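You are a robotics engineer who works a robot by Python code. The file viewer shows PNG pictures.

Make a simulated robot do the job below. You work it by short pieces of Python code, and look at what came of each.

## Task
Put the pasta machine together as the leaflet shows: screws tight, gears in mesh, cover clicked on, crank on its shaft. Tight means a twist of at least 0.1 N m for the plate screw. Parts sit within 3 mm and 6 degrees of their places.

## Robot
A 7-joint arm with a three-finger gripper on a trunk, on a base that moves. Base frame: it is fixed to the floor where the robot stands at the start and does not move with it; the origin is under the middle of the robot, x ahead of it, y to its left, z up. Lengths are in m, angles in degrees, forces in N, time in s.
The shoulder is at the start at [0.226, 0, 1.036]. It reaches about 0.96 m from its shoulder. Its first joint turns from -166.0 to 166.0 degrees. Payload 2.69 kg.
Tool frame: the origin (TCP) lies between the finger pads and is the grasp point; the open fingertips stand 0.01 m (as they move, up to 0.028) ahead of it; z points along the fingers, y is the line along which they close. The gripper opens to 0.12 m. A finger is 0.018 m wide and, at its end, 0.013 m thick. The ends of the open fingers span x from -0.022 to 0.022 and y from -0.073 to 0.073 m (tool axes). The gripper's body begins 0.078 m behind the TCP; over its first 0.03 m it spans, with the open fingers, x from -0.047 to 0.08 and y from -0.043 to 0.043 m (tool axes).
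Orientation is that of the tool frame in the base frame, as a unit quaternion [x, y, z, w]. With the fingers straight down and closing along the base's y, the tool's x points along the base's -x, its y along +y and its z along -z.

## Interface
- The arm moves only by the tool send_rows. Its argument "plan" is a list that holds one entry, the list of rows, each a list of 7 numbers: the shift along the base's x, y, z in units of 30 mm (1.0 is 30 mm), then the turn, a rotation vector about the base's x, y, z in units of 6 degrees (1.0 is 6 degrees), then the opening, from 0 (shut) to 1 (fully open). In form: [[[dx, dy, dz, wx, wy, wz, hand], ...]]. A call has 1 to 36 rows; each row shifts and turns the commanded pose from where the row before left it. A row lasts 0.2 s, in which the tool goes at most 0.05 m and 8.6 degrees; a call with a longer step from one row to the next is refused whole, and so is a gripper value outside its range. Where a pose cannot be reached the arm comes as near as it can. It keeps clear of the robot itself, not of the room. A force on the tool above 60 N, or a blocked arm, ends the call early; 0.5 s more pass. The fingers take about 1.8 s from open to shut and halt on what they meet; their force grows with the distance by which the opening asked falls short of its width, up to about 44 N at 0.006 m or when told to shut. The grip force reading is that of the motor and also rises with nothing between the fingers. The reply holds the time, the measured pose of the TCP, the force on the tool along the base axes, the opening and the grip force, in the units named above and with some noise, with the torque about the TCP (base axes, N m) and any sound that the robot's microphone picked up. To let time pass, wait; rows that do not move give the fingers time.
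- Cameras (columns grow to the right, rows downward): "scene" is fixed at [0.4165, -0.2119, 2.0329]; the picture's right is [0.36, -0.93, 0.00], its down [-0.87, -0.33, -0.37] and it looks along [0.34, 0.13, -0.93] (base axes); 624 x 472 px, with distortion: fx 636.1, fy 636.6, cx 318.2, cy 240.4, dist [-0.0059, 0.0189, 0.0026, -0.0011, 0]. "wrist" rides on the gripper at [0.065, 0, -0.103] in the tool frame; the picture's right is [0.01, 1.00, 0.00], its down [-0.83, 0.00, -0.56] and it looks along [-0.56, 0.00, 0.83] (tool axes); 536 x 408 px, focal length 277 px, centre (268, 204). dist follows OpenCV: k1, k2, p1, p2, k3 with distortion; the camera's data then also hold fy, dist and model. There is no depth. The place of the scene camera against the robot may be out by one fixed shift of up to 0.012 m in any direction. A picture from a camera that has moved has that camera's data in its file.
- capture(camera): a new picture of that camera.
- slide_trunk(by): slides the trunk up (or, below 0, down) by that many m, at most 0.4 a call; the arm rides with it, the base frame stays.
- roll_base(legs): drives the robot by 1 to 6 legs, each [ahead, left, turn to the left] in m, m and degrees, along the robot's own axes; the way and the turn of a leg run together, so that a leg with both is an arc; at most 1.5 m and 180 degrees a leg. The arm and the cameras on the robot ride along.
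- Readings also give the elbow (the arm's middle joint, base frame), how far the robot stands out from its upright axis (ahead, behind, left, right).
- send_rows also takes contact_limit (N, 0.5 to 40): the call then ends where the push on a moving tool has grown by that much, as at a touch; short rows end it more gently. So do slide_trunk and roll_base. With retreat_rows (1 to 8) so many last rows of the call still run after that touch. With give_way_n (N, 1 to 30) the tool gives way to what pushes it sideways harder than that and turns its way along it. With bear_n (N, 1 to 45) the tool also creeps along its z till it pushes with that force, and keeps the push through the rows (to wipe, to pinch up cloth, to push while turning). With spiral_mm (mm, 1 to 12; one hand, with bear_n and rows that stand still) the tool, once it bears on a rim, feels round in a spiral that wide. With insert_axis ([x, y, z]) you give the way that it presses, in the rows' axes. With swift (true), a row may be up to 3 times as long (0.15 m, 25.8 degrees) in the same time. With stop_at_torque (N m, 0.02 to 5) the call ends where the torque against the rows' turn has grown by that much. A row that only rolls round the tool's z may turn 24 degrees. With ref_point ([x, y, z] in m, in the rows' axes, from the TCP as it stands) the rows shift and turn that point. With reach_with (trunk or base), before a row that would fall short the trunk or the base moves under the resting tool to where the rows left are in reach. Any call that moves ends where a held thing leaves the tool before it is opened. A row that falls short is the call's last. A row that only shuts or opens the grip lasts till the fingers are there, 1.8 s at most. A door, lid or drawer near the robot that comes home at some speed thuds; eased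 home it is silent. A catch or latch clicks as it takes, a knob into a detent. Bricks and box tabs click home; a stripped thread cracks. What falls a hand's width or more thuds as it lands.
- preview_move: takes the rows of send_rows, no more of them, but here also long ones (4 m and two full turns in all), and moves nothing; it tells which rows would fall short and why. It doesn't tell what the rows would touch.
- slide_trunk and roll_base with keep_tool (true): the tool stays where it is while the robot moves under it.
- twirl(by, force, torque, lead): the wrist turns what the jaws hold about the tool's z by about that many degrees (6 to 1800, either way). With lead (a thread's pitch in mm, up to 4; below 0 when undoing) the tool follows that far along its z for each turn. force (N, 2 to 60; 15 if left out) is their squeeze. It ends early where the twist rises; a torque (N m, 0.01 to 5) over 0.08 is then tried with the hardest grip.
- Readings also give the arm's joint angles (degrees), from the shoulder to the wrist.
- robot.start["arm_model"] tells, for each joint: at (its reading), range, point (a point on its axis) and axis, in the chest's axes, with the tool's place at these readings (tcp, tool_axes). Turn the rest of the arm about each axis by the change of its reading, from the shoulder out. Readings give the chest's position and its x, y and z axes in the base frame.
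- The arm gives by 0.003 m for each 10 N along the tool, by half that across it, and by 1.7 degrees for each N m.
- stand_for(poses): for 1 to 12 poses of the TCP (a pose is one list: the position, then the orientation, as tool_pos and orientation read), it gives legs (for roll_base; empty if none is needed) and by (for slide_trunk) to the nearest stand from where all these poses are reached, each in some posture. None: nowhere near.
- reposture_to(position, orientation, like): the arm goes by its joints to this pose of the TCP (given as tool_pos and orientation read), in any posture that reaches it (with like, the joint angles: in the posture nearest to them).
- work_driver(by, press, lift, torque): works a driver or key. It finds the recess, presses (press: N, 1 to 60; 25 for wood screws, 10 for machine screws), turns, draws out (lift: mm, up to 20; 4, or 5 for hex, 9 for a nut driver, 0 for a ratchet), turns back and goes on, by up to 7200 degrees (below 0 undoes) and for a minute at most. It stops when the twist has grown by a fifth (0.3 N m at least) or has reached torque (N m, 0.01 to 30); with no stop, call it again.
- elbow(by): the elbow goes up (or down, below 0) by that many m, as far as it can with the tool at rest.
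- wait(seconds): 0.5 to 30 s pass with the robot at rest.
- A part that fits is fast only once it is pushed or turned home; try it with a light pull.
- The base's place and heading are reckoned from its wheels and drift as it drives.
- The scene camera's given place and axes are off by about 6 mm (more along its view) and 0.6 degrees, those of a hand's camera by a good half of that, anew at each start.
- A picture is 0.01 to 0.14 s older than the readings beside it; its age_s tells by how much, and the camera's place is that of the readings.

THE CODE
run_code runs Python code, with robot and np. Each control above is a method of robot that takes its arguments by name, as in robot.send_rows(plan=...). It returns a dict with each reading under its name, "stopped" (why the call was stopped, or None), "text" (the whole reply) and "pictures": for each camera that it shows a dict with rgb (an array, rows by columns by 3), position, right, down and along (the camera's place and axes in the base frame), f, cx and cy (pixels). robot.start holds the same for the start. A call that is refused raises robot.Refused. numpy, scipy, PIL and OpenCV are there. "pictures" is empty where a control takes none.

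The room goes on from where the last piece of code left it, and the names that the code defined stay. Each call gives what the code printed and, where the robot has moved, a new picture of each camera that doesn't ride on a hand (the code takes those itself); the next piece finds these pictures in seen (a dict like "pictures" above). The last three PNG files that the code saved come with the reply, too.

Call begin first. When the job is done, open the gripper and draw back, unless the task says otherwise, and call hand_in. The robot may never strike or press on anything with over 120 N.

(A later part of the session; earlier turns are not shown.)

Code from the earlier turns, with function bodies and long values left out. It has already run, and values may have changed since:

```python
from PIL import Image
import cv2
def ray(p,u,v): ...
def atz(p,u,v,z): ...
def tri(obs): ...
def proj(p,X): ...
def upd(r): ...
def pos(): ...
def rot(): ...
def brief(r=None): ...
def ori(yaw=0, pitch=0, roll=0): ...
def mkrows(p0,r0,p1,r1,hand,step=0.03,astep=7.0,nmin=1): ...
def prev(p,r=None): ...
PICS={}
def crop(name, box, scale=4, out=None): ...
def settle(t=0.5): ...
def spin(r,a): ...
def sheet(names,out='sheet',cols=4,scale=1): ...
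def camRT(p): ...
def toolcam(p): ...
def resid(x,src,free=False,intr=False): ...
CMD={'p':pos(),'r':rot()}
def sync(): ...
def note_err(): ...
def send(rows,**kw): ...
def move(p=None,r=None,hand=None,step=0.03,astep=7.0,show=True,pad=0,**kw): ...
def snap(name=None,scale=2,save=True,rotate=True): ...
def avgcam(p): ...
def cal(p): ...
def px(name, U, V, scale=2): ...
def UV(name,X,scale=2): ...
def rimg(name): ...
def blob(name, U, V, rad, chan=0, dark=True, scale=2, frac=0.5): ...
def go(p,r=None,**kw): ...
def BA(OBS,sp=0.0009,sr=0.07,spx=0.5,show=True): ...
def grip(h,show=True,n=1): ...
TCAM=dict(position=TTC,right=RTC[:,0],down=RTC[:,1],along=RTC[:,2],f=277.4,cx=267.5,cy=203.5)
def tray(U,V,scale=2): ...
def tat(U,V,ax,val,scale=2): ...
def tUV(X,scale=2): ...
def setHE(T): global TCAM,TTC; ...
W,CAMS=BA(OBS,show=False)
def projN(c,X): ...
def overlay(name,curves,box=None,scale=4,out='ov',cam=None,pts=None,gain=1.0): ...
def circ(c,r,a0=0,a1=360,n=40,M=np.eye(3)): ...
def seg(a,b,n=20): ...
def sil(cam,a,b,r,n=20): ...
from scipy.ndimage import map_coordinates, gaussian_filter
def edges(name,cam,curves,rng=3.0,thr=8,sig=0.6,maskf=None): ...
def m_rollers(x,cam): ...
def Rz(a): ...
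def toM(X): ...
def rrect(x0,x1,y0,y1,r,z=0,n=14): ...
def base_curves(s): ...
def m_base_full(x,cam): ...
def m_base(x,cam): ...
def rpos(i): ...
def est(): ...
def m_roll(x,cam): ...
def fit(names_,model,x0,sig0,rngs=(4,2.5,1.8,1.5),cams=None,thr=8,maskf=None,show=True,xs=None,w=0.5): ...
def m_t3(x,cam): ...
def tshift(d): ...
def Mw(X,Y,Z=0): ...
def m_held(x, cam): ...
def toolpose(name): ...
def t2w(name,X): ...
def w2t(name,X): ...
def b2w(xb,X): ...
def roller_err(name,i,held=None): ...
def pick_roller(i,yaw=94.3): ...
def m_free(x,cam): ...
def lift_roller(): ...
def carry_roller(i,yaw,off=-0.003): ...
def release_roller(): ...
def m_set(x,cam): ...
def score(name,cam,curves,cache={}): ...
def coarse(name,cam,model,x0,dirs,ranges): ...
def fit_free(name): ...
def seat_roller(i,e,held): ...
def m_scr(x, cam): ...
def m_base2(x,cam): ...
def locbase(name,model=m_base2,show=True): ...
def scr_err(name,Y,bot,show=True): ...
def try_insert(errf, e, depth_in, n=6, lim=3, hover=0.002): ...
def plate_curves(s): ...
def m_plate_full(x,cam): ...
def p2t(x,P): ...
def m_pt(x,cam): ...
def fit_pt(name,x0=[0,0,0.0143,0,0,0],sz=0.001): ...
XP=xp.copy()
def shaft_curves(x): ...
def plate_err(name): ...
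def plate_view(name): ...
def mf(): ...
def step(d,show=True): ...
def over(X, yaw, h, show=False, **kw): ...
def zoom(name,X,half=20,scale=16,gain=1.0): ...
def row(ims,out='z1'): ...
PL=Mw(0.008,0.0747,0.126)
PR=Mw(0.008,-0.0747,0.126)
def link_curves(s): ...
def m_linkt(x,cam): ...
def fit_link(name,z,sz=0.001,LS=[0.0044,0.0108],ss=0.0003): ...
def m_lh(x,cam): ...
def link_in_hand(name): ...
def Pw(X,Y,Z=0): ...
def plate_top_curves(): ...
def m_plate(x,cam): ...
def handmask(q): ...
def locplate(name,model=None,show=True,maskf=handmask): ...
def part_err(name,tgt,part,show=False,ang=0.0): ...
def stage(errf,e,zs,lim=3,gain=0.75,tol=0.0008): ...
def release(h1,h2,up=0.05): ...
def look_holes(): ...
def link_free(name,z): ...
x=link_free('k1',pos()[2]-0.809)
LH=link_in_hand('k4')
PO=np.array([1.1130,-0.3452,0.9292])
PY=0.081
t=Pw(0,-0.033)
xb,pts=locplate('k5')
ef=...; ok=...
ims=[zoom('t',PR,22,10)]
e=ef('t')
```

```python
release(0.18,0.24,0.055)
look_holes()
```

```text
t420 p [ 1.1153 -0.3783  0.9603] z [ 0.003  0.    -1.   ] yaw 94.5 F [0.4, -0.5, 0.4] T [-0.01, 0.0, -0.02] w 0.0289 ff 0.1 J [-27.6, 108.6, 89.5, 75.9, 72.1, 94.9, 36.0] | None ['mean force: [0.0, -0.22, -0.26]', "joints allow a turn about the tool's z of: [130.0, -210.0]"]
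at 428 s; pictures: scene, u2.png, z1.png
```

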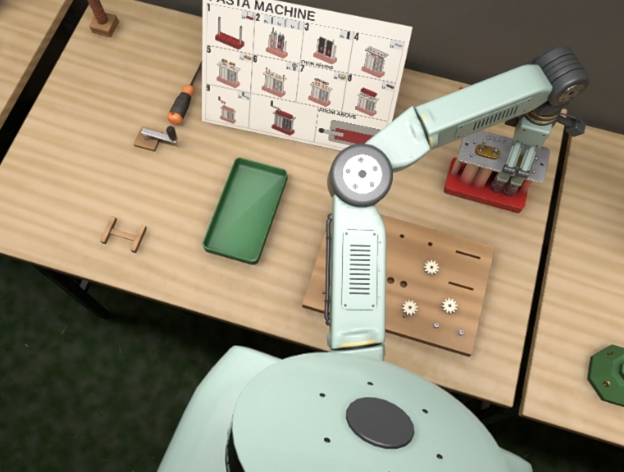

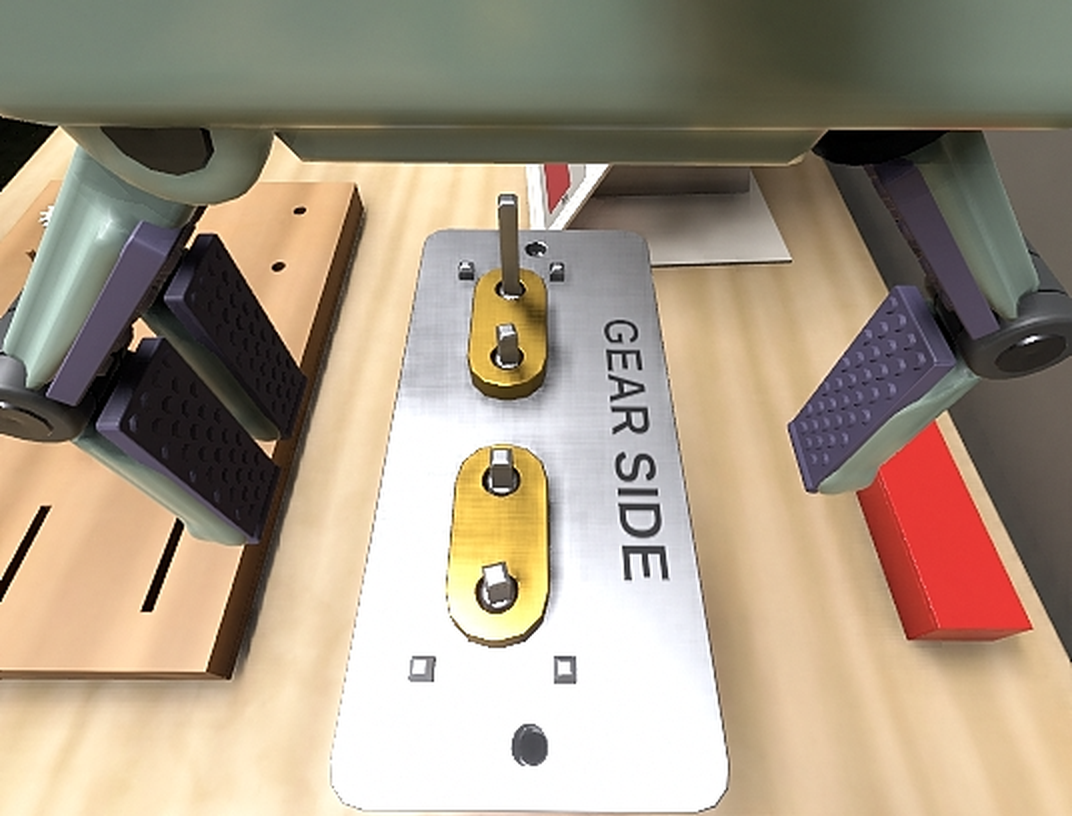

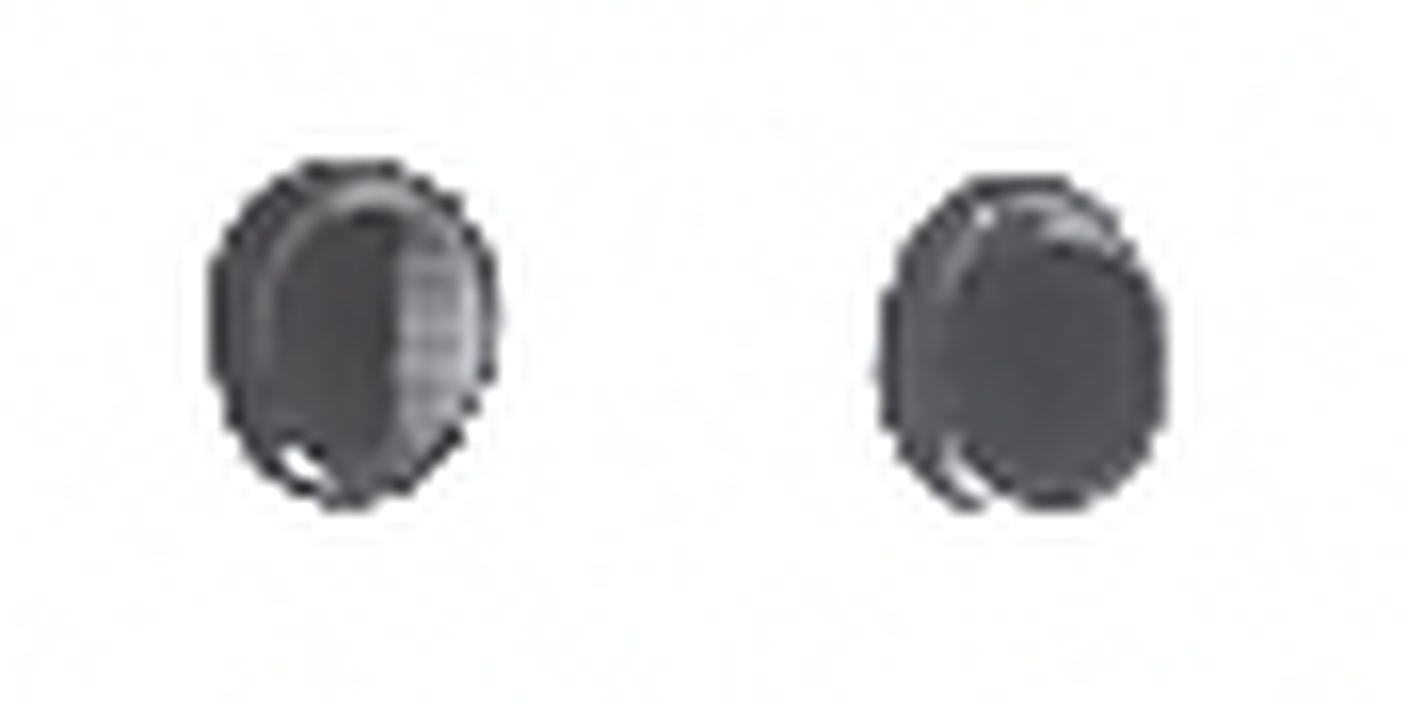

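```python
x,pts=fit('u2',m_plate,np.r_[PO+[-0.001,0.0008,0],PY,0,0],[.002,.002,.0005,.01,.002,.002]); 
over(PR,94.4,1.02)
go([0.88,-0.37,0.95],ori(94.3),hand=0.3)
print(W['s1'],W['s2'])
print(prev([0.782,-0.333,0.833])); print(prev([0.785,-0.383,0.833]))
P=[[*W[k][:2],0.833,*ori(94.3).as_quat()] for k in('s1','s2','gA','gB','gC','gD')]+[[*PL[:2],0.96,*ori(94.3).as_quat()],[*PR[:2],0.96,*ori(94.3).as_quat()],[*PL[:2],1.02,*ori(94.3).as_quat()]]
print(robot.stand_for(poses=P)['text'])
print(robot.stand_for(poses=P[:2]+P[6:])['text'])
```

```text
fit n 191 med 0.39 inl 0.63 x*1e3 [1112.4 -344.3  929.5   72.9    0.2   -0.2] sd [0.1 0.1 0.2 1.4 1.7 2. ]
t431 p [ 0.88   -0.3697  0.9521] z [ 0.002 -0.007 -1.   ] yaw 94.1 F [-0.2, -0.2, 0.5] T [-0.02, -0.05, -0.03] w 0.0357 ff 0.2 J [-49.9, 110.6, 74.7, 126.0, 64.7, 89.4, 6.7] | None ["joints allow a turn about the tool's z of: [170.0, -180.0]"]
[ 0.7813 -0.3328  0.8077] [ 0.7851 -0.3828  0.8078]
would fall short: row 4 (row 4: joint 4 at its end (1 is at the shoulder); short by 0.019 m and 0.0 degrees; the last pose is in reach with the trunk moved by -0.1 m; with reach_with the robot looks for a place from which the rows are in reach)
every row is in reach
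legs: []
by: -0.1
legs: [[0.075, 0.15, 0.0]]
by: 0.0
at 431 s; pictures: scene
```

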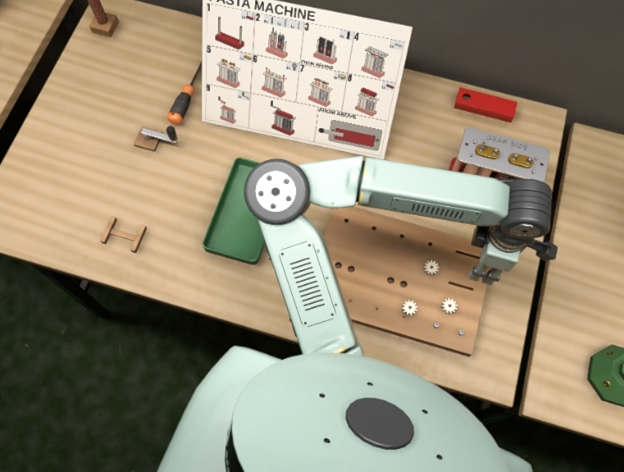

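```python
go([0.80,-0.40,0.87],ori(94.3),pad=2); snap('w1')
go([0.785,-0.3828,0.845],pad=2,hand=0.22); snap('w2')
row([zoom('w1',W['s2'],20,16),zoom('w2',W['s2'],20,16),zoom('w2',W['s1'],20,16)])
```

```text
t433 p [ 0.7955 -0.3986  0.8713] z [ 0.003  0.    -1.   ] yaw 94.2 F [0.3, 0.1, 0.0] T [0.01, -0.02, 0.0] w 0.0357 ff 0.0 J [-44.5, 109.0, 82.5, 141.3, 72.4, 79.8, -11.0] | None ['mean force: [-0.42, -0.11, -0.72]', "joints allow a turn about the tool's z of: [190.0, -160.0]"]
t433 p [ 0.7838 -0.384   0.8455] z [ 0.001 -0.001 -1.   ] yaw 94.1 F [-0.2, 0.0, -0.2] T [0.01, 0.0, -0.01] w 0.0263 ff 0.0 J [-46.9, 107.7, 86.1, 145.4, 76.8, 77.6, -12.2] | None ['mean force: [0.26, 0.29, -0.45]', "joints allow a turn about the tool's z of: [180.0, -160.0]"]
at 433 s; pictures: scene, w1.png, w2.png, z1.png
```

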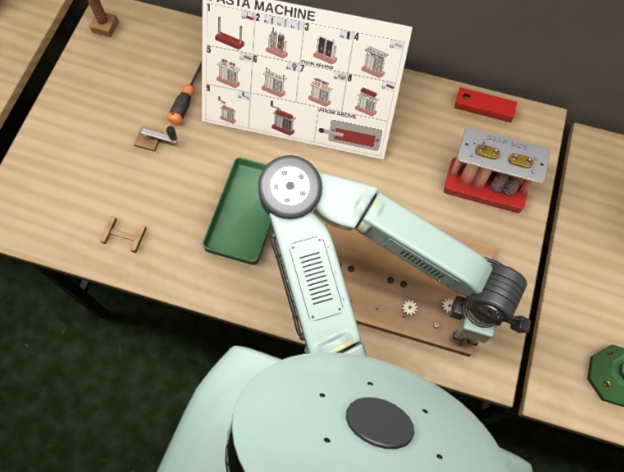

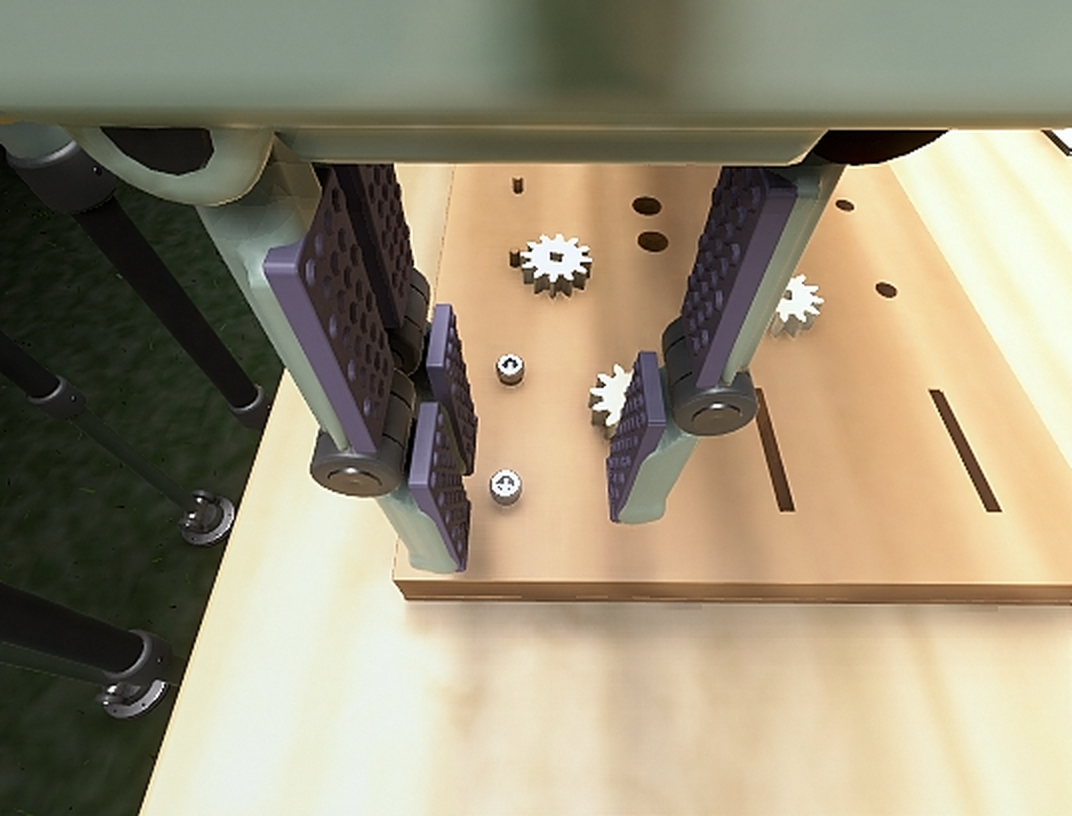

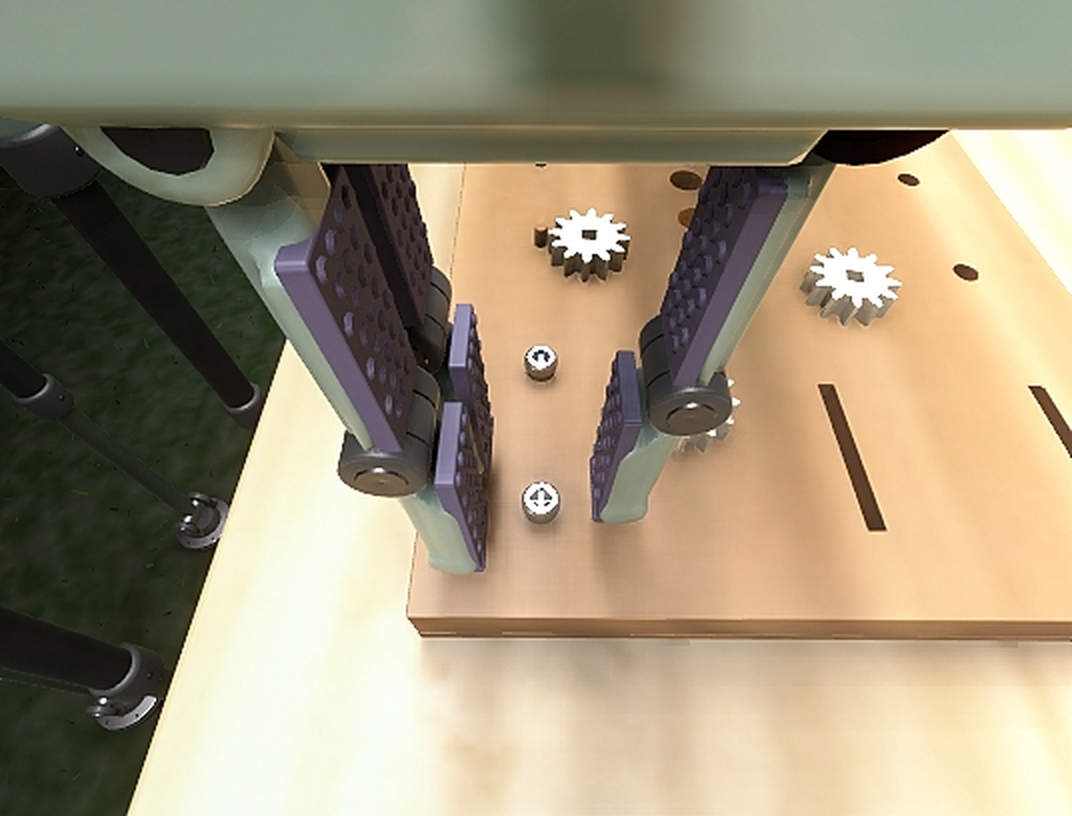

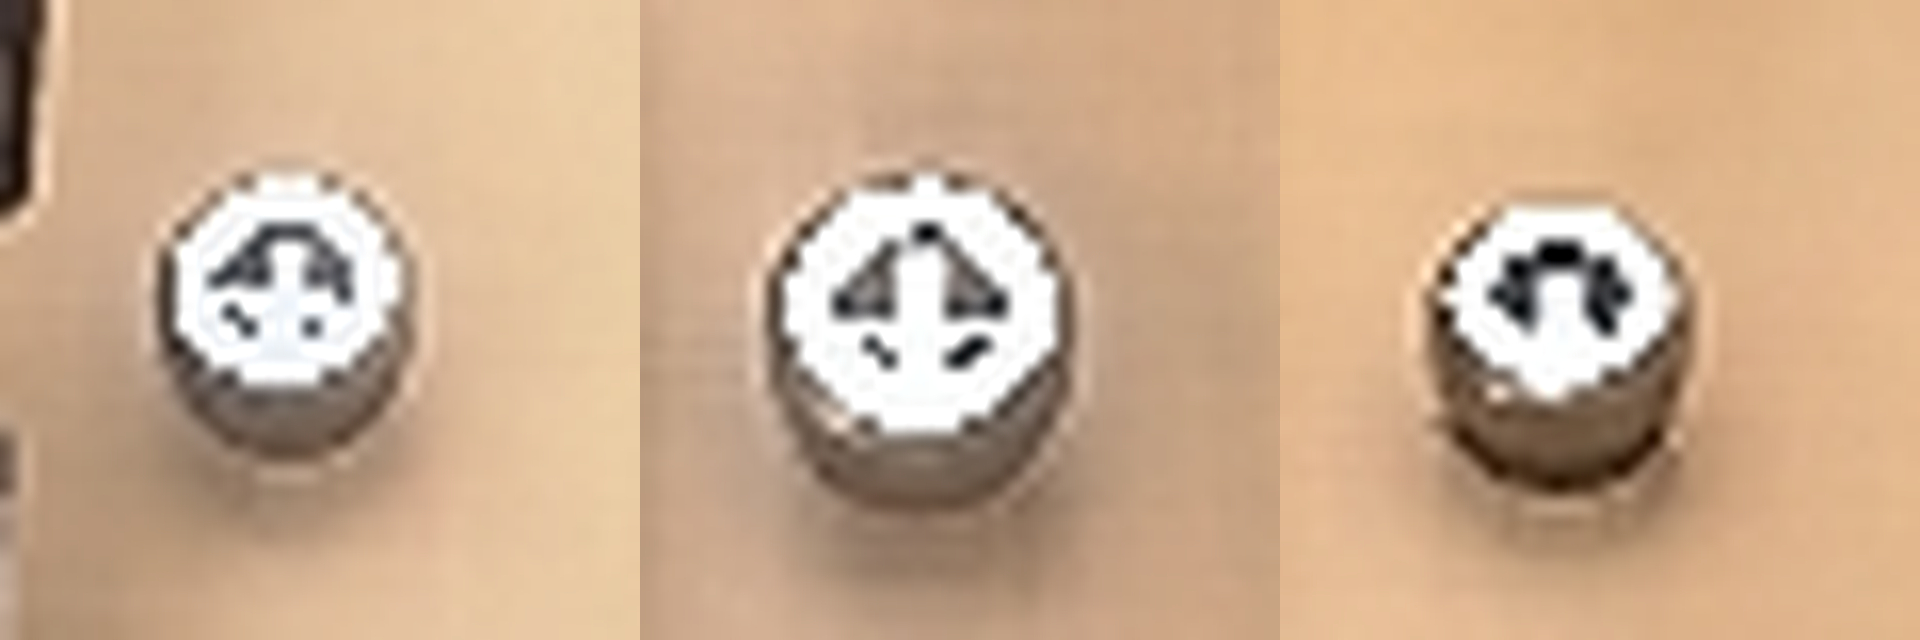

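```python
def m_head(x,cam):
    a=np.array(x[:3]); b=a+[0,0,x[4]]
    return [circ(a,x[3]-0.0006,n=30),circ(b,x[3],-70,70,n=12)]+sil(cam,a+[0,0,0.001],b,x[3],n=4)
def fit_head(name,z,rng=0.004,y0=0.0):
    x0=[0,y0,z,0.0054,0.0055]; g=np.arange(-rng,rng+1e-5,0.0004)
    xs=coarse(name,TCAM,m_head,x0,[[1,0,0,0,0],[0,1,0,0,0]],[g,g])
    x,pts=fit(name,m_head,x0,[.004,.004,.0004,.0003,.001],cams=[TCAM],xs=xs,rngs=(1.2,1.0),w=0.3)
    u,v=projN(TCAM,x[:3])[0].astype(int)
    overlay(name,m_head(x,TCAM),(u-30,v-30,u+30,v+40),12,'ov1',cam=TCAM,pts=pts[0]); return x
x=fit_head('w2',pos()[2]-0.8085)
move(tshift([x[0],x[1]-0.0008,0.008]),pad=2,hand=0.15,step=0.003); snap('w3',save=False)
x=fit_head('w3',pos()[2]-0.8085)
step(CMD['r'].apply([0.8*x[0],0.8*(x[1]-0.0008),0.003]))
for k in range(9):
    f=step([0,0,-0.0007])
    if f[2]>1.0: break
snap('w3',save=False); x=fit_head('w3',pos()[2]-0.8085)
```

```text
fit n 47 med 0.22 inl 1.00 x*1e3 [-1.4 -0.1 37.   5.2  5.8] sd [0.2 0.1 0.4 0.1 0.4]
t434 p [ 0.7845 -0.3819  0.8384] z [ 0.001 -0.001 -1.   ] yaw 94.1 F [0.0, -0.2, 0.0] T [-0.01, -0.01, -0.02] w 0.0177 ff 0.2 J [-46.8, 107.3, 87.7, 145.5, 78.3, 77.1, -12.3] | None ['mean force: [0.05, 0.12, 0.32]', "joints allow a turn about the tool's z of: [180.0, -160.0]"]
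fit n 44 med 0.15 inl 0.98 x*1e3 [-0.8  0.6 29.9  5.1  6.2] sd [0.2 0.1 0.4 0.1 0.4]
p [ 0.7864 -0.3827  0.8354] F [-0.08  0.25 -0.25] T [0.03, -0.01, -0.01] 
p [ 0.7865 -0.3827  0.8354] F [-0.36 -0.01  0.35] T [0.02, 0.01, 0.01] 
p [ 0.7847 -0.38    0.8353] F [-0.16  0.01 -0.1 ] T [0.02, 0.01, -0.02] 
p [ 0.7847 -0.38    0.8353] F [-0.14  0.41 -0.07] T [-0.01, 0.0, 0.01] 
p [ 0.7854 -0.3817  0.8334] F [ 0.1  -0.24 -0.59] T [0.01, -0.03, 0.0] 
p [ 0.786  -0.3818  0.8329] F [-0.26 -0.11  0.24] T [-0.01, 0.0, 0.0] 
p [ 0.7851 -0.3804  0.8322] F [ 0.06  0.04 -0.24] T [0.01, 0.01, 0.0] 
p [ 0.7861 -0.3803  0.8317] F [ 0.28 -0.02  1.37] T [0.01, 0.04, 0.01] 
fit n 47 med 0.13 inl 0.94 x*1e3 [ 0.9  2.2 23.2  5.1  6.2] sd [0.2 0.1 0.4 0.1 0.4]
at 442 s; pictures: scene, ov1.png
```

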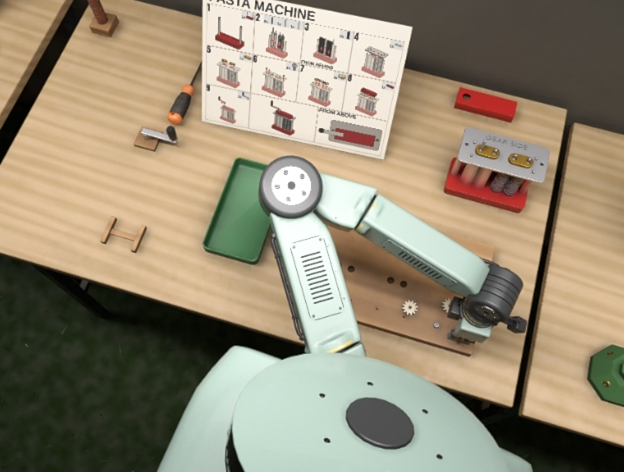

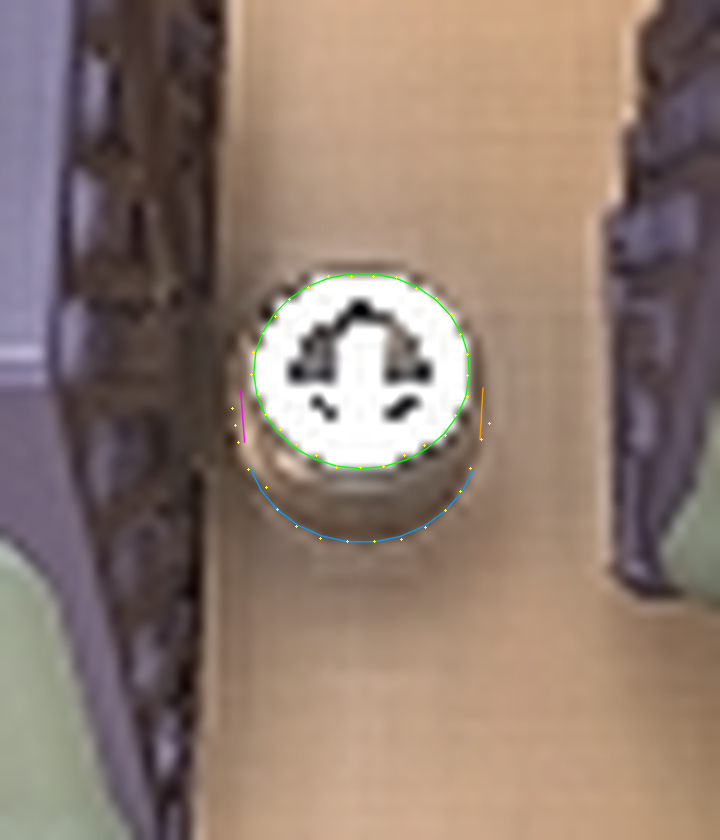

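```python
for k in range(4):
    f=step(CMD['r'].apply([0.7*x[0],0.7*(x[1]-0.0008),-0.0004 if k==0 else 0]))
    snap('w3',save=False); x=fit_head('w3',pos()[2]-0.8085)
    if np.hypot(x[0],x[1]-0.0008)<0.0007: break
grip(0.07,n=4); snap('w4',save=False)
grip(0.035,n=4); snap('w5',save=False)
ims=[Image.fromarray(overlay(n,[],(235,200,305,300),9,None)) for n in('w4','w5')]; row(ims)
```

```text
p [ 0.7832 -0.3816  0.832 ] F [-0.12  0.22 -0.01] T [0.02, -0.01, -0.02] 
fit n 44 med 0.15 inl 0.98 x*1e3 [ 0.1  0.3 23.5  5.2  6.2] sd [0.2 0.1 0.4 0.1 0.4]
t444 p [ 0.7833 -0.3817  0.832 ] z [ 0.003  0.    -1.   ] yaw 94.1 F [1.2, -0.3, -0.1] T [0.02, -0.01, 0.0] w 0.0092 ff 1.2 J [-46.7, 107.0, 88.9, 145.8, 79.6, 76.6, -12.6] | None ['mean force: [0.29, 0.08, 0.11]', "joints allow a turn about the tool's z of: [180.0, -160.0]"]
t445 p [ 0.7837 -0.3819  0.832 ] z [ 0.004 -0.001 -1.   ] yaw 94.1 F [0.7, -0.2, -0.5] T [0.01, -0.03, -0.01] w 0.0088 ff 25.6 J [-46.7, 107.0, 88.9, 145.8, 79.6, 76.6, -12.5] | None ['mean force: [0.57, -0.16, 0.14]', "joints allow a turn about the tool's z of: [180.0, -160.0]"]
at 445 s; pictures: scene, ov1.png, z1.png
```

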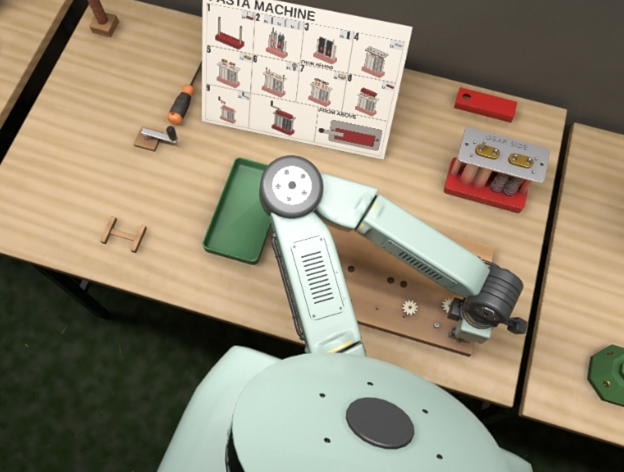

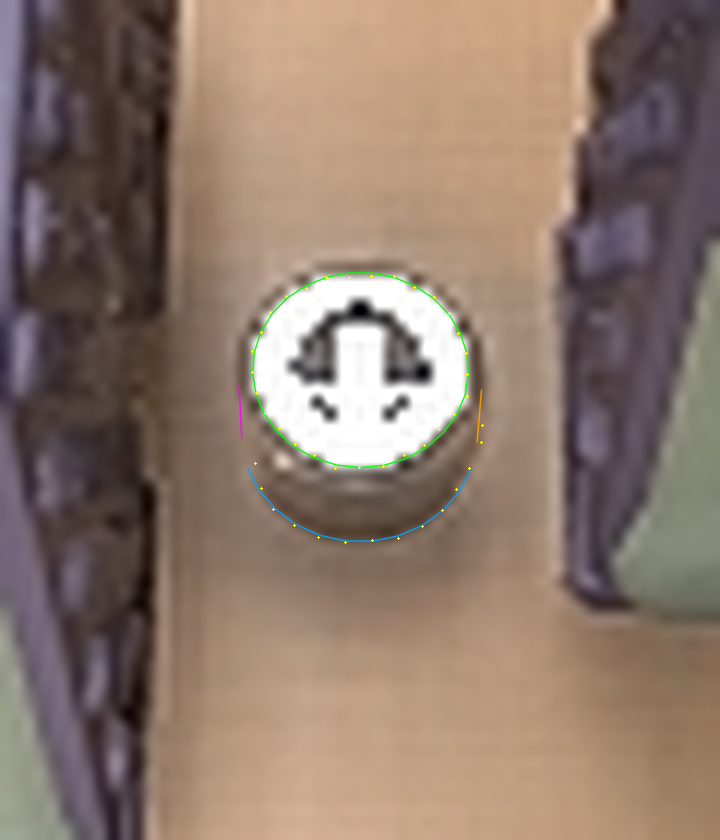

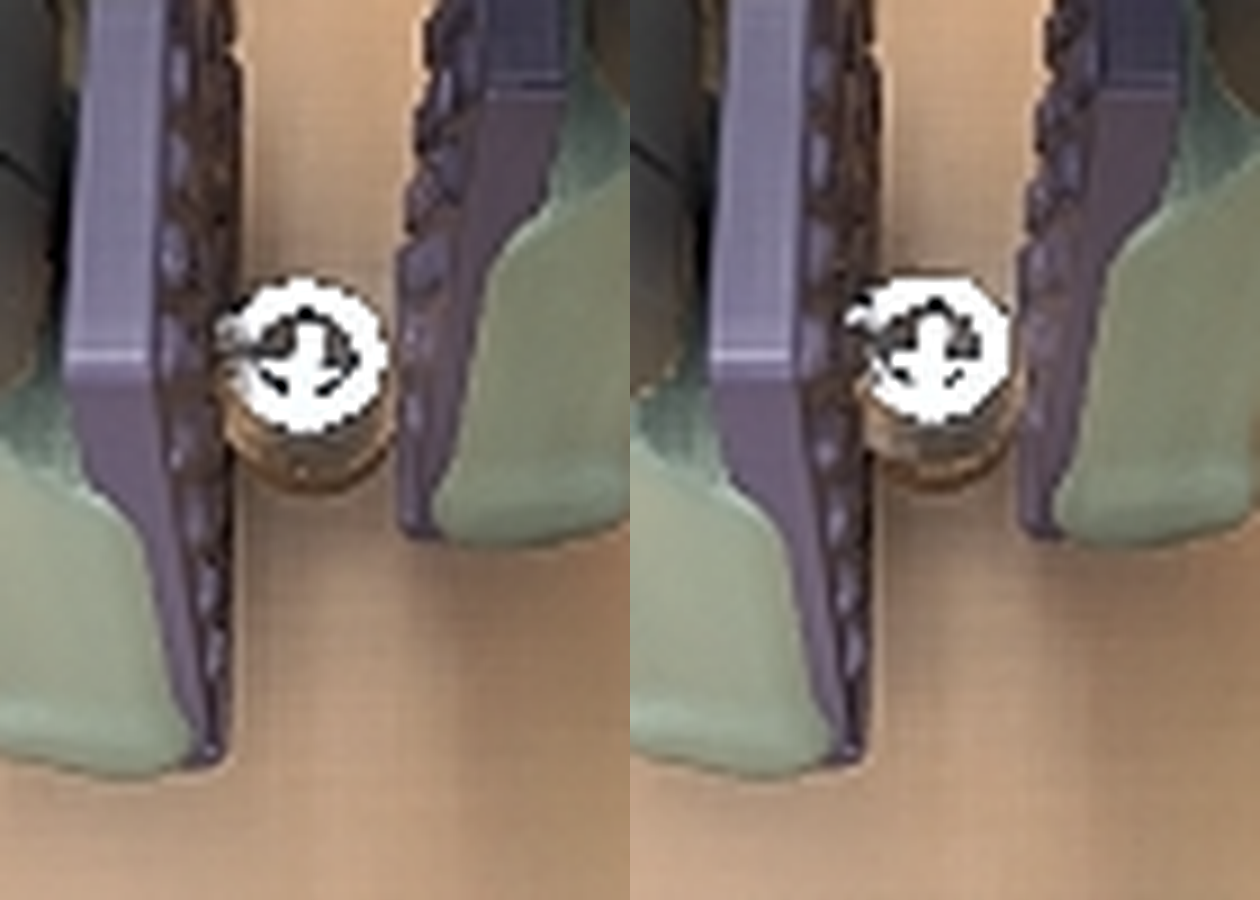

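```python
move(CMD['p']+[0,0,0.02],step=0.003,pad=2)
snap('w6',save=False)
move(CMD['p']+[0.01,0,0.06],step=0.012,pad=2); snap('w7',save=False)
ims=[Image.fromarray(overlay(n,[],(245,220,295,290),14,None)) for n in('w6','w7')]; row(ims)
```

```text
t447 p [ 0.7835 -0.3817  0.8513] z [ 0.004 -0.001 -1.   ] yaw 94.1 F [-0.1, -0.6, 0.6] T [0.01, -0.01, -0.01] w 0.0088 ff 23.2 J [-47.5, 108.0, 85.0, 145.4, 75.8, 78.0, -11.7] | None ['mean force: [0.17, 0.32, 0.36]', "joints allow a turn about the tool's z of: [180.0, -160.0]"]
t449 p [ 0.7939 -0.3804  0.9119] z [ 0.003  0.    -1.   ] yaw 94.2 F [0.1, -0.6, -0.1] T [-0.02, 0.0, 0.0] w 0.0088 ff 22.9 J [-49.6, 108.7, 73.8, 141.2, 66.2, 85.1, -7.8] | None ['mean force: [0.03, -0.17, 0.11]', "joints allow a turn about the tool's z of: [190.0, -170.0]"]
at 449 s; pictures: scene, z1.png
```

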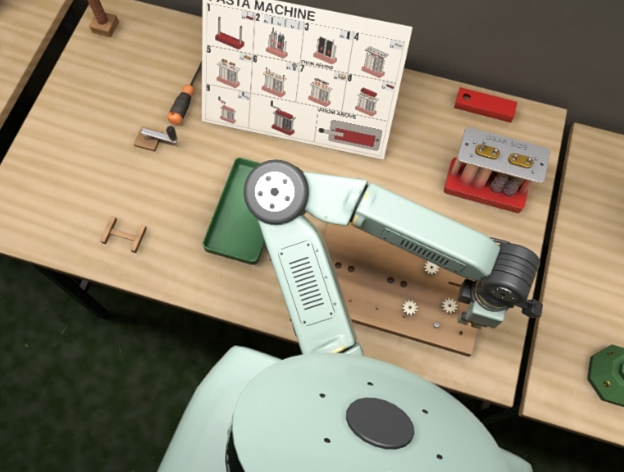

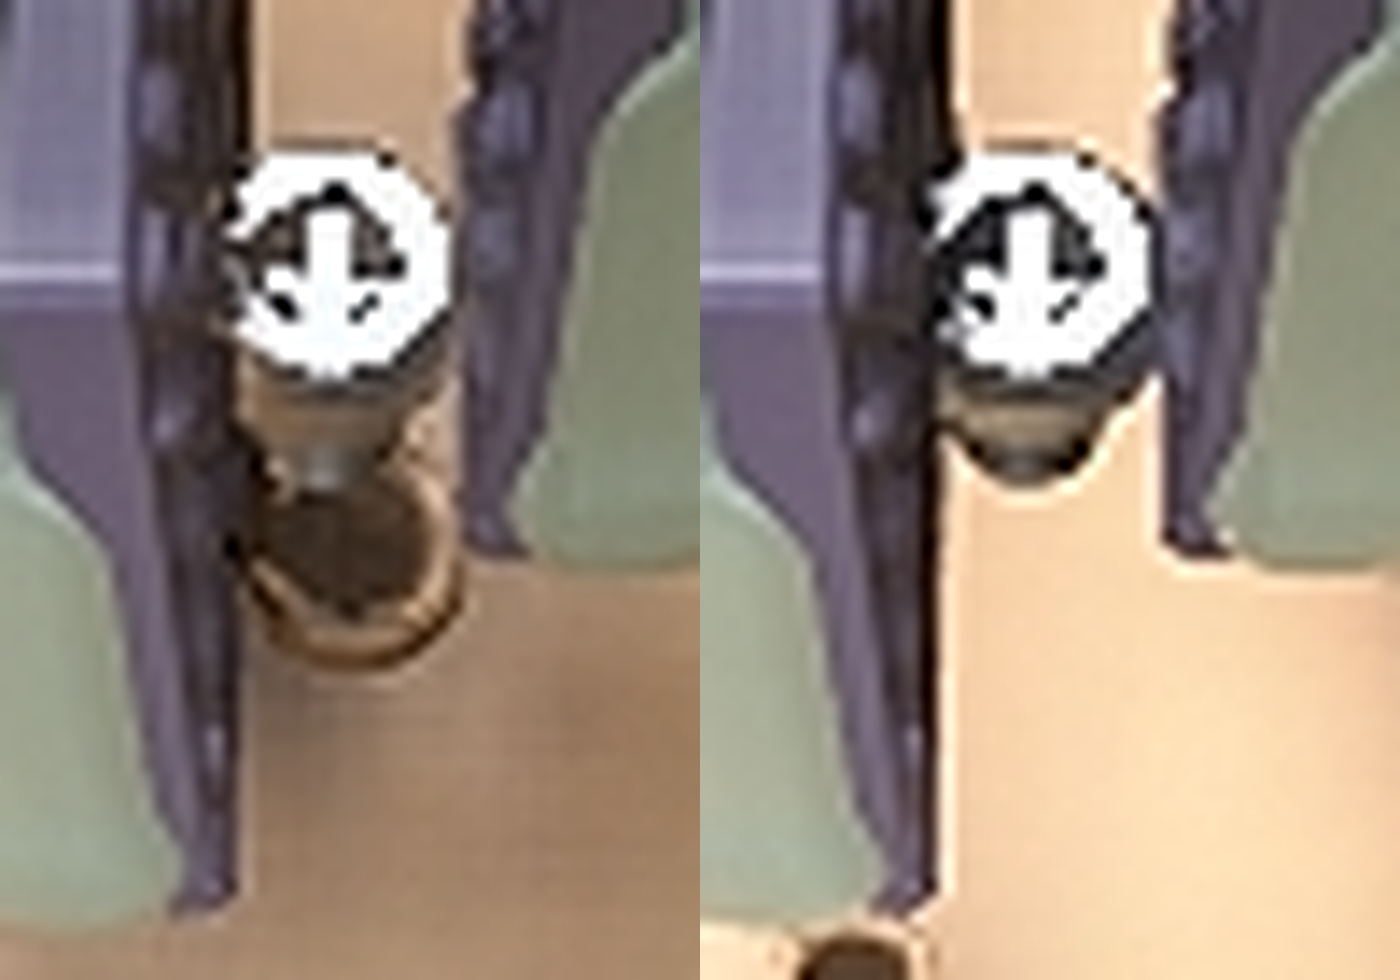

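```python
top=tat(268.9,238.9,2,0.0233,1); print(top)
print(tat(268.4,250.0,0,top[0]+0.00525,1),tat(268.2,254.8,0,top[0]+0.0027,1))
SH=top.copy()
PO=np.array([1.1122,-0.3443,0.9293]); PY=0.0745
go([0.9,-0.40,1.0],show=False)
t=Pw(0.008,-0.0747); r=ori(139.3); d=r.apply([SH[0],SH[1],0])
go([1.05,-0.42,1.0],r,show=False)
go([t[0]-d[0],t[1]-d[1],1.0],r,show=False)
go([t[0]-d[0],t[1]-d[1],0.98],r,pad=2,step=0.005); snap('x1')
xb,pts=locplate('x1'); overlay('x1',m_plate(xb,None),(150,150,420,408),4,'ov2',pts=pts[0]);
```

```text
[-0.0008  0.0009  0.0233]
[0.0044 0.0011 0.0252] [0.0019 0.0012 0.037 ]
t455 p [ 1.1251 -0.4179  0.9822] z [ 0.004  0.    -1.   ] yaw 139.3 F [-0.1, -0.1, 0.1] T [0.0, -0.01, -0.01] w 0.0088 ff 23.2 J [-20.4, 109.9, 89.8, 68.0, 71.7, 97.2, -8.4] | None ['mean force: [0.27, 0.12, 0.12]', "joints allow a turn about the tool's z of: [180.0, -170.0]"]
fit n 60 med 0.11 inl 0.92 x*1e3 [1111.2 -345.1  929.2   73.7   -0.    -0. ] sd [0.2 0.8 0.6 2.3 2.  2. ]
at 455 s; pictures: scene, x1.png, ov2.png
```

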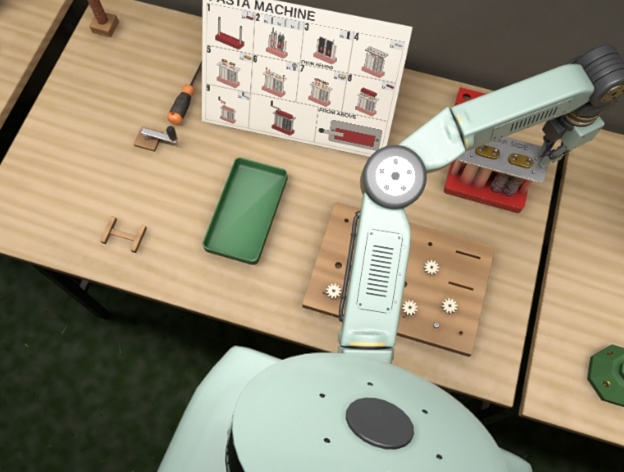

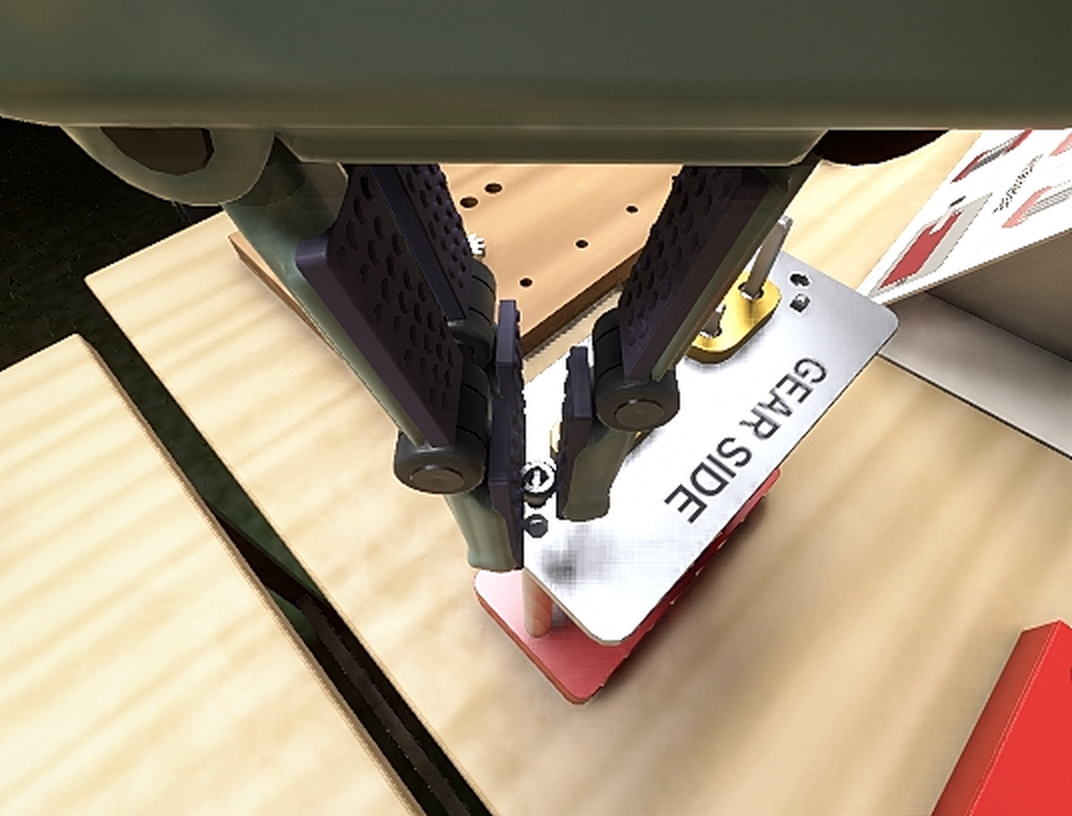

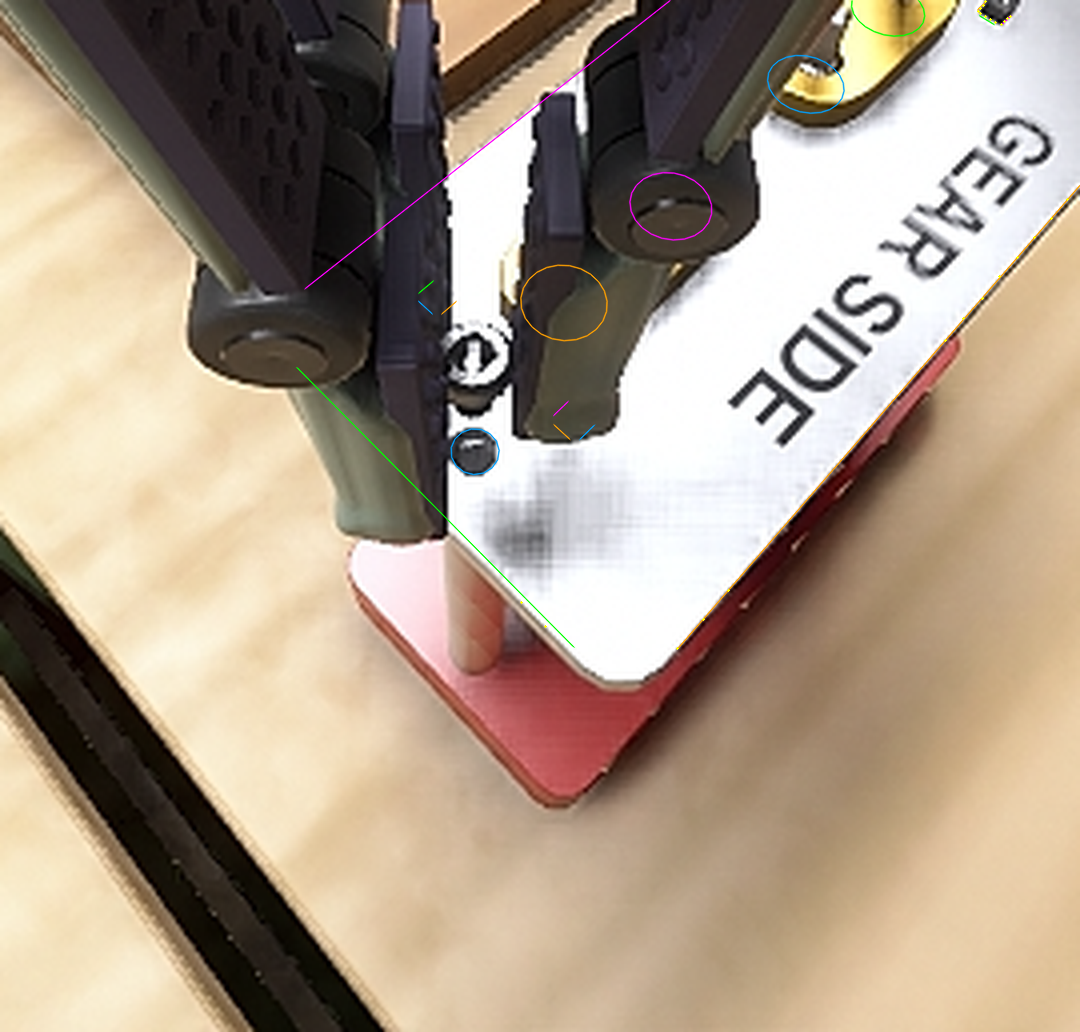

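```python
def sample(name,cam,P3,sig=0.0):
    g=rimg(name).mean(2)
    if sig: g=gaussian_filter(g,sig)
    q=projN(cam,P3); return map_coordinates(g,[q[:,1]-.5,q[:,0]-.5],order=1,mode='nearest'),q
gx_,gy_=np.arange(0.022,0.0445,0.00025),np.arange(-0.052,0.052,0.00025)
GX,GY=np.meshgrid(gx_,gy_); GP=np.c_[GX.ravel(),GY.ravel(),0*GX.ravel()]
def hp(v):
    v=v.reshape(GX.shape); bg=gaussian_filter(cv2.dilate(v.astype(np.float32),np.ones((13,13))),4); return gaussian_filter(np.clip(1-v/bg,0,1),1.0)
Ts=[]
for n,x0_ in(('t6',XP),('t7',XP)):
    xx,_=fit_pt(n,x0_); Ts.append(hp(sample(n,TCAM,p2t(xx,GP))[0]))
TT=np.mean(Ts,0)
Image.fromarray((255*(1-TT.T[::-1,::-1])).astype(np.uint8)).resize((1248,270)).save('z2.png')
from scipy.optimize import minimize
def fingermask(name):
    a=rimg(name); m=np.ones((408,536),bool); m[:85]=False
    g=cv2.morphologyEx(a.mean(2),cv2.MORPH_CLOSE,np.ones((7,7)))
    sat=(a.max(2)-a.min(2)); bad=(g<120)|(cv2.medianBlur(sat.astype(np.uint8),5)>28)
    return m&~(cv2.dilate(bad.astype(np.uint8),np.ones((7,7)))>0)
def loctext(name,x0=None,show=True):
    c=cal(PICS[name]); x0=np.r_[PO,PY,0,0] if x0 is None else x0
    def P3(x): return GP@Rz(x[3]).T+x[:3]
    q=projN(c,P3(x0)); fm=fingermask(name)
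    vis=(q[:,0]>3)&(q[:,0]<533)&(q[:,1]>3)&(q[:,1]<405); vis[vis]=fm[q[vis,1].astype(int),q[vis,0].astype(int)]
    vis=cv2.erode(vis.reshape(GX.shape).astype(np.uint8),np.ones((9,9)),borderValue=1)>0
    if vis.mean()<0.15: return None,0
    g=rimg(name).mean(2); bg=gaussian_filter(cv2.dilate(g,np.ones((7,7))),2); H=np.clip(1-g/bg,0,1)
    G=GP[vis.ravel()][::2]; t=TT[vis][::2]; t=(t-t.mean())/t.std()
    def ncc(x):
        q=projN(c,G@Rz(x[3]).T+x[:3]); v=map_coordinates(H,[q[:,1]-.5,q[:,0]-.5],order=1,mode='nearest'); return np.mean((v-v.mean())*t)/v.std()
    gr=np.arange(-0.003,0.0031,0.0005); b=max(((ncc(x0+[i,j,0,0,0,0]),i,j) for i in gr for j in gr))
    sc=np.array([.001,.001,.001,.005])
    f=lambda y:-ncc(x0+np.r_[y*sc,0,0])+0.002*(y[2]**2+y[3]**2)
    s=minimize(f,[b[1]*1000,b[2]*1000,0,0],method='Nelder-Mead',options=dict(xatol=0.01,fatol=1e-5,initial_simplex=np.array([b[1]*1000,b[2]*1000,0,0])+np.r_[np.zeros((1,4)),np.eye(4)*0.4]))
    x=x0+np.r_[s.x*sc,0,0]
    if show: print('text',(x*1000).round(1),'ncc %.2f vis %.2f'%(ncc(x),vis.mean()))
    return x,ncc(x)
for n in('u2','k5','x1'):
    loctext(n); locplate(n)
u,v=projN(cal(PICS['x1']),b2w(xb,[0.008,-0.0747,0]))[0]
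b=blob('x1',u*2,v*2,11,chan=1); print(b, atz(*px('x1',b[0],b[1]),0.9293))
xt,_=loctext('x1'); print(b2w(xt,[0.008,-0.0747,0]), t2w('x1',[-0.0004,0.001,0.0375]))
```

```text
fit n 189 med 0.31 inl 0.73 x*1e3 [-12.9   0.1  14.   -1.5  -0.6  -3.1] sd [0.1 0.1 0.2 4.1 2.2 1.5]
fit n 190 med 0.26 inl 0.71 x*1e3 [-12.8   0.2  13.8  -0.8  -0.1  -3. ] sd [0.1 0.1 0.2 4.2 2.3 1.3]
text [1112.5 -344.5  929.6   71.9    0.     0. ] ncc 0.98 vis 1.00
fit n 53 med 0.30 inl 0.77 x*1e3 [1112.3 -344.4  929.6   74.8   -0.2   -0.1] sd [0.3 0.1 0.4 4.  2.  2. ]
text [1113.4 -345.9  929.7   79.6    0.     0. ] ncc 0.84 vis 0.49
fit n 64 med 0.41 inl 0.77 x*1e3 [1113.7 -345.9  929.7   74.9   -0.2   -0. ] sd [0.3 0.2 0.5 4.1 2.  2. ]
text [1111.2 -345.9  929.7   71.9    0.     0. ] ncc 0.97 vis 0.93
fit n 60 med 0.11 inl 0.92 x*1e3 [1111.2 -345.1  929.2   73.7   -0.    -0. ] sd [0.2 0.8 0.6 2.3 2.  2. ]
(534.5892739561547, 525.920999883802, np.float64(26.169518912743232)) [ 1.1242 -0.4197  0.9293]
text [1111.2 -345.9  929.7   71.9    0.     0. ] ncc 0.97 vis 0.93
[ 1.1245 -0.4198  0.9297] [ 1.1243 -0.419   0.9452]
at 455 s; pictures: z2.png
```

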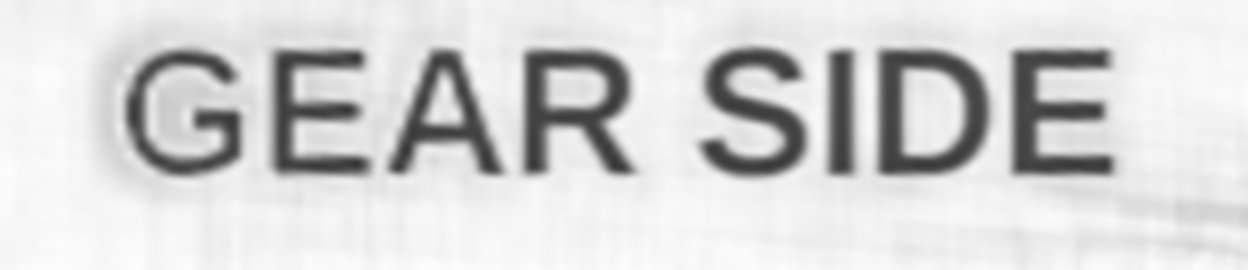

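```python
def terr(name,tgt,part):
    xt,c=loctext(name,show=False)
    if xt is None or c<0.7: xt,_=locplate(name,show=False); c=0
    e=b2w(xt,tgt)-t2w(name,part); print('target-part mm',(e*1000).round(1),'plate',(xt[:4]*1000).round(1),'ncc %.2f'%c); return e
STIP=np.array([-0.0004,0.001,0.0375])
ef=lambda n:terr(n,[0.0081,-0.0747,0],STIP); e=ef('x1')
ok,e=stage(ef,e,[-0.005,-0.002],tol=0.0006)
for k in range(4):
    if np.hypot(e[0],e[1])<0.0005: break
    step([0.6*e[0],0.6*e[1],0],False); snap('t',save=False); e=ef('t')
crop('t',(235,215,305,285),12,'z1')
```

```text
target-part mm [  0.3  -0.9 -15.6] plate [1111.2 -345.9  929.7   71.9] ncc 0.97
target-part mm [  0.3  -0.8 -15.6] plate [1111.2 -345.8  929.6   72. ] ncc 0.97
target-part mm [ -0.1   0.2 -15.5] plate [1112.1 -345.8  929.8   72.5] ncc 0.97
target-part mm [-1.1  1.  -4.2] plate [1111.6 -345.1  929.7   72.6] ncc 0.97
   F [0.35, -0.09, -0.38] [-0.02, -0.02, 0.01] 
target-part mm [ 0.2  0.3 -4.9] plate [1111.1 -345.9  929.4   71.4] ncc 0.97
target-part mm [ 0.3  0.5 -2.1] plate [1111.6 -345.6  929.3   72.1] ncc 0.97
   F [0.09, 0.18, -0.22] [0.01, 0.01, 0.03] 
target-part mm [ 0.3  0.5 -2.2] plate [1111.6 -345.5  929.3   72.1] ncc 0.97
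target-part mm [-0.3 -0.6 -2.5] plate [1111.9 -345.8  929.8   72.1] ncc 0.97
target-part mm [ 0.7 -0.3 -1.3] plate [1112.2 -345.8  930.1   72.3] ncc 0.97
target-part mm [ 0.3  0.5 -2.1] plate [1112.2 -346.2  929.4   71.8] ncc 0.97
at 463 s; pictures: scene, z1.png
```

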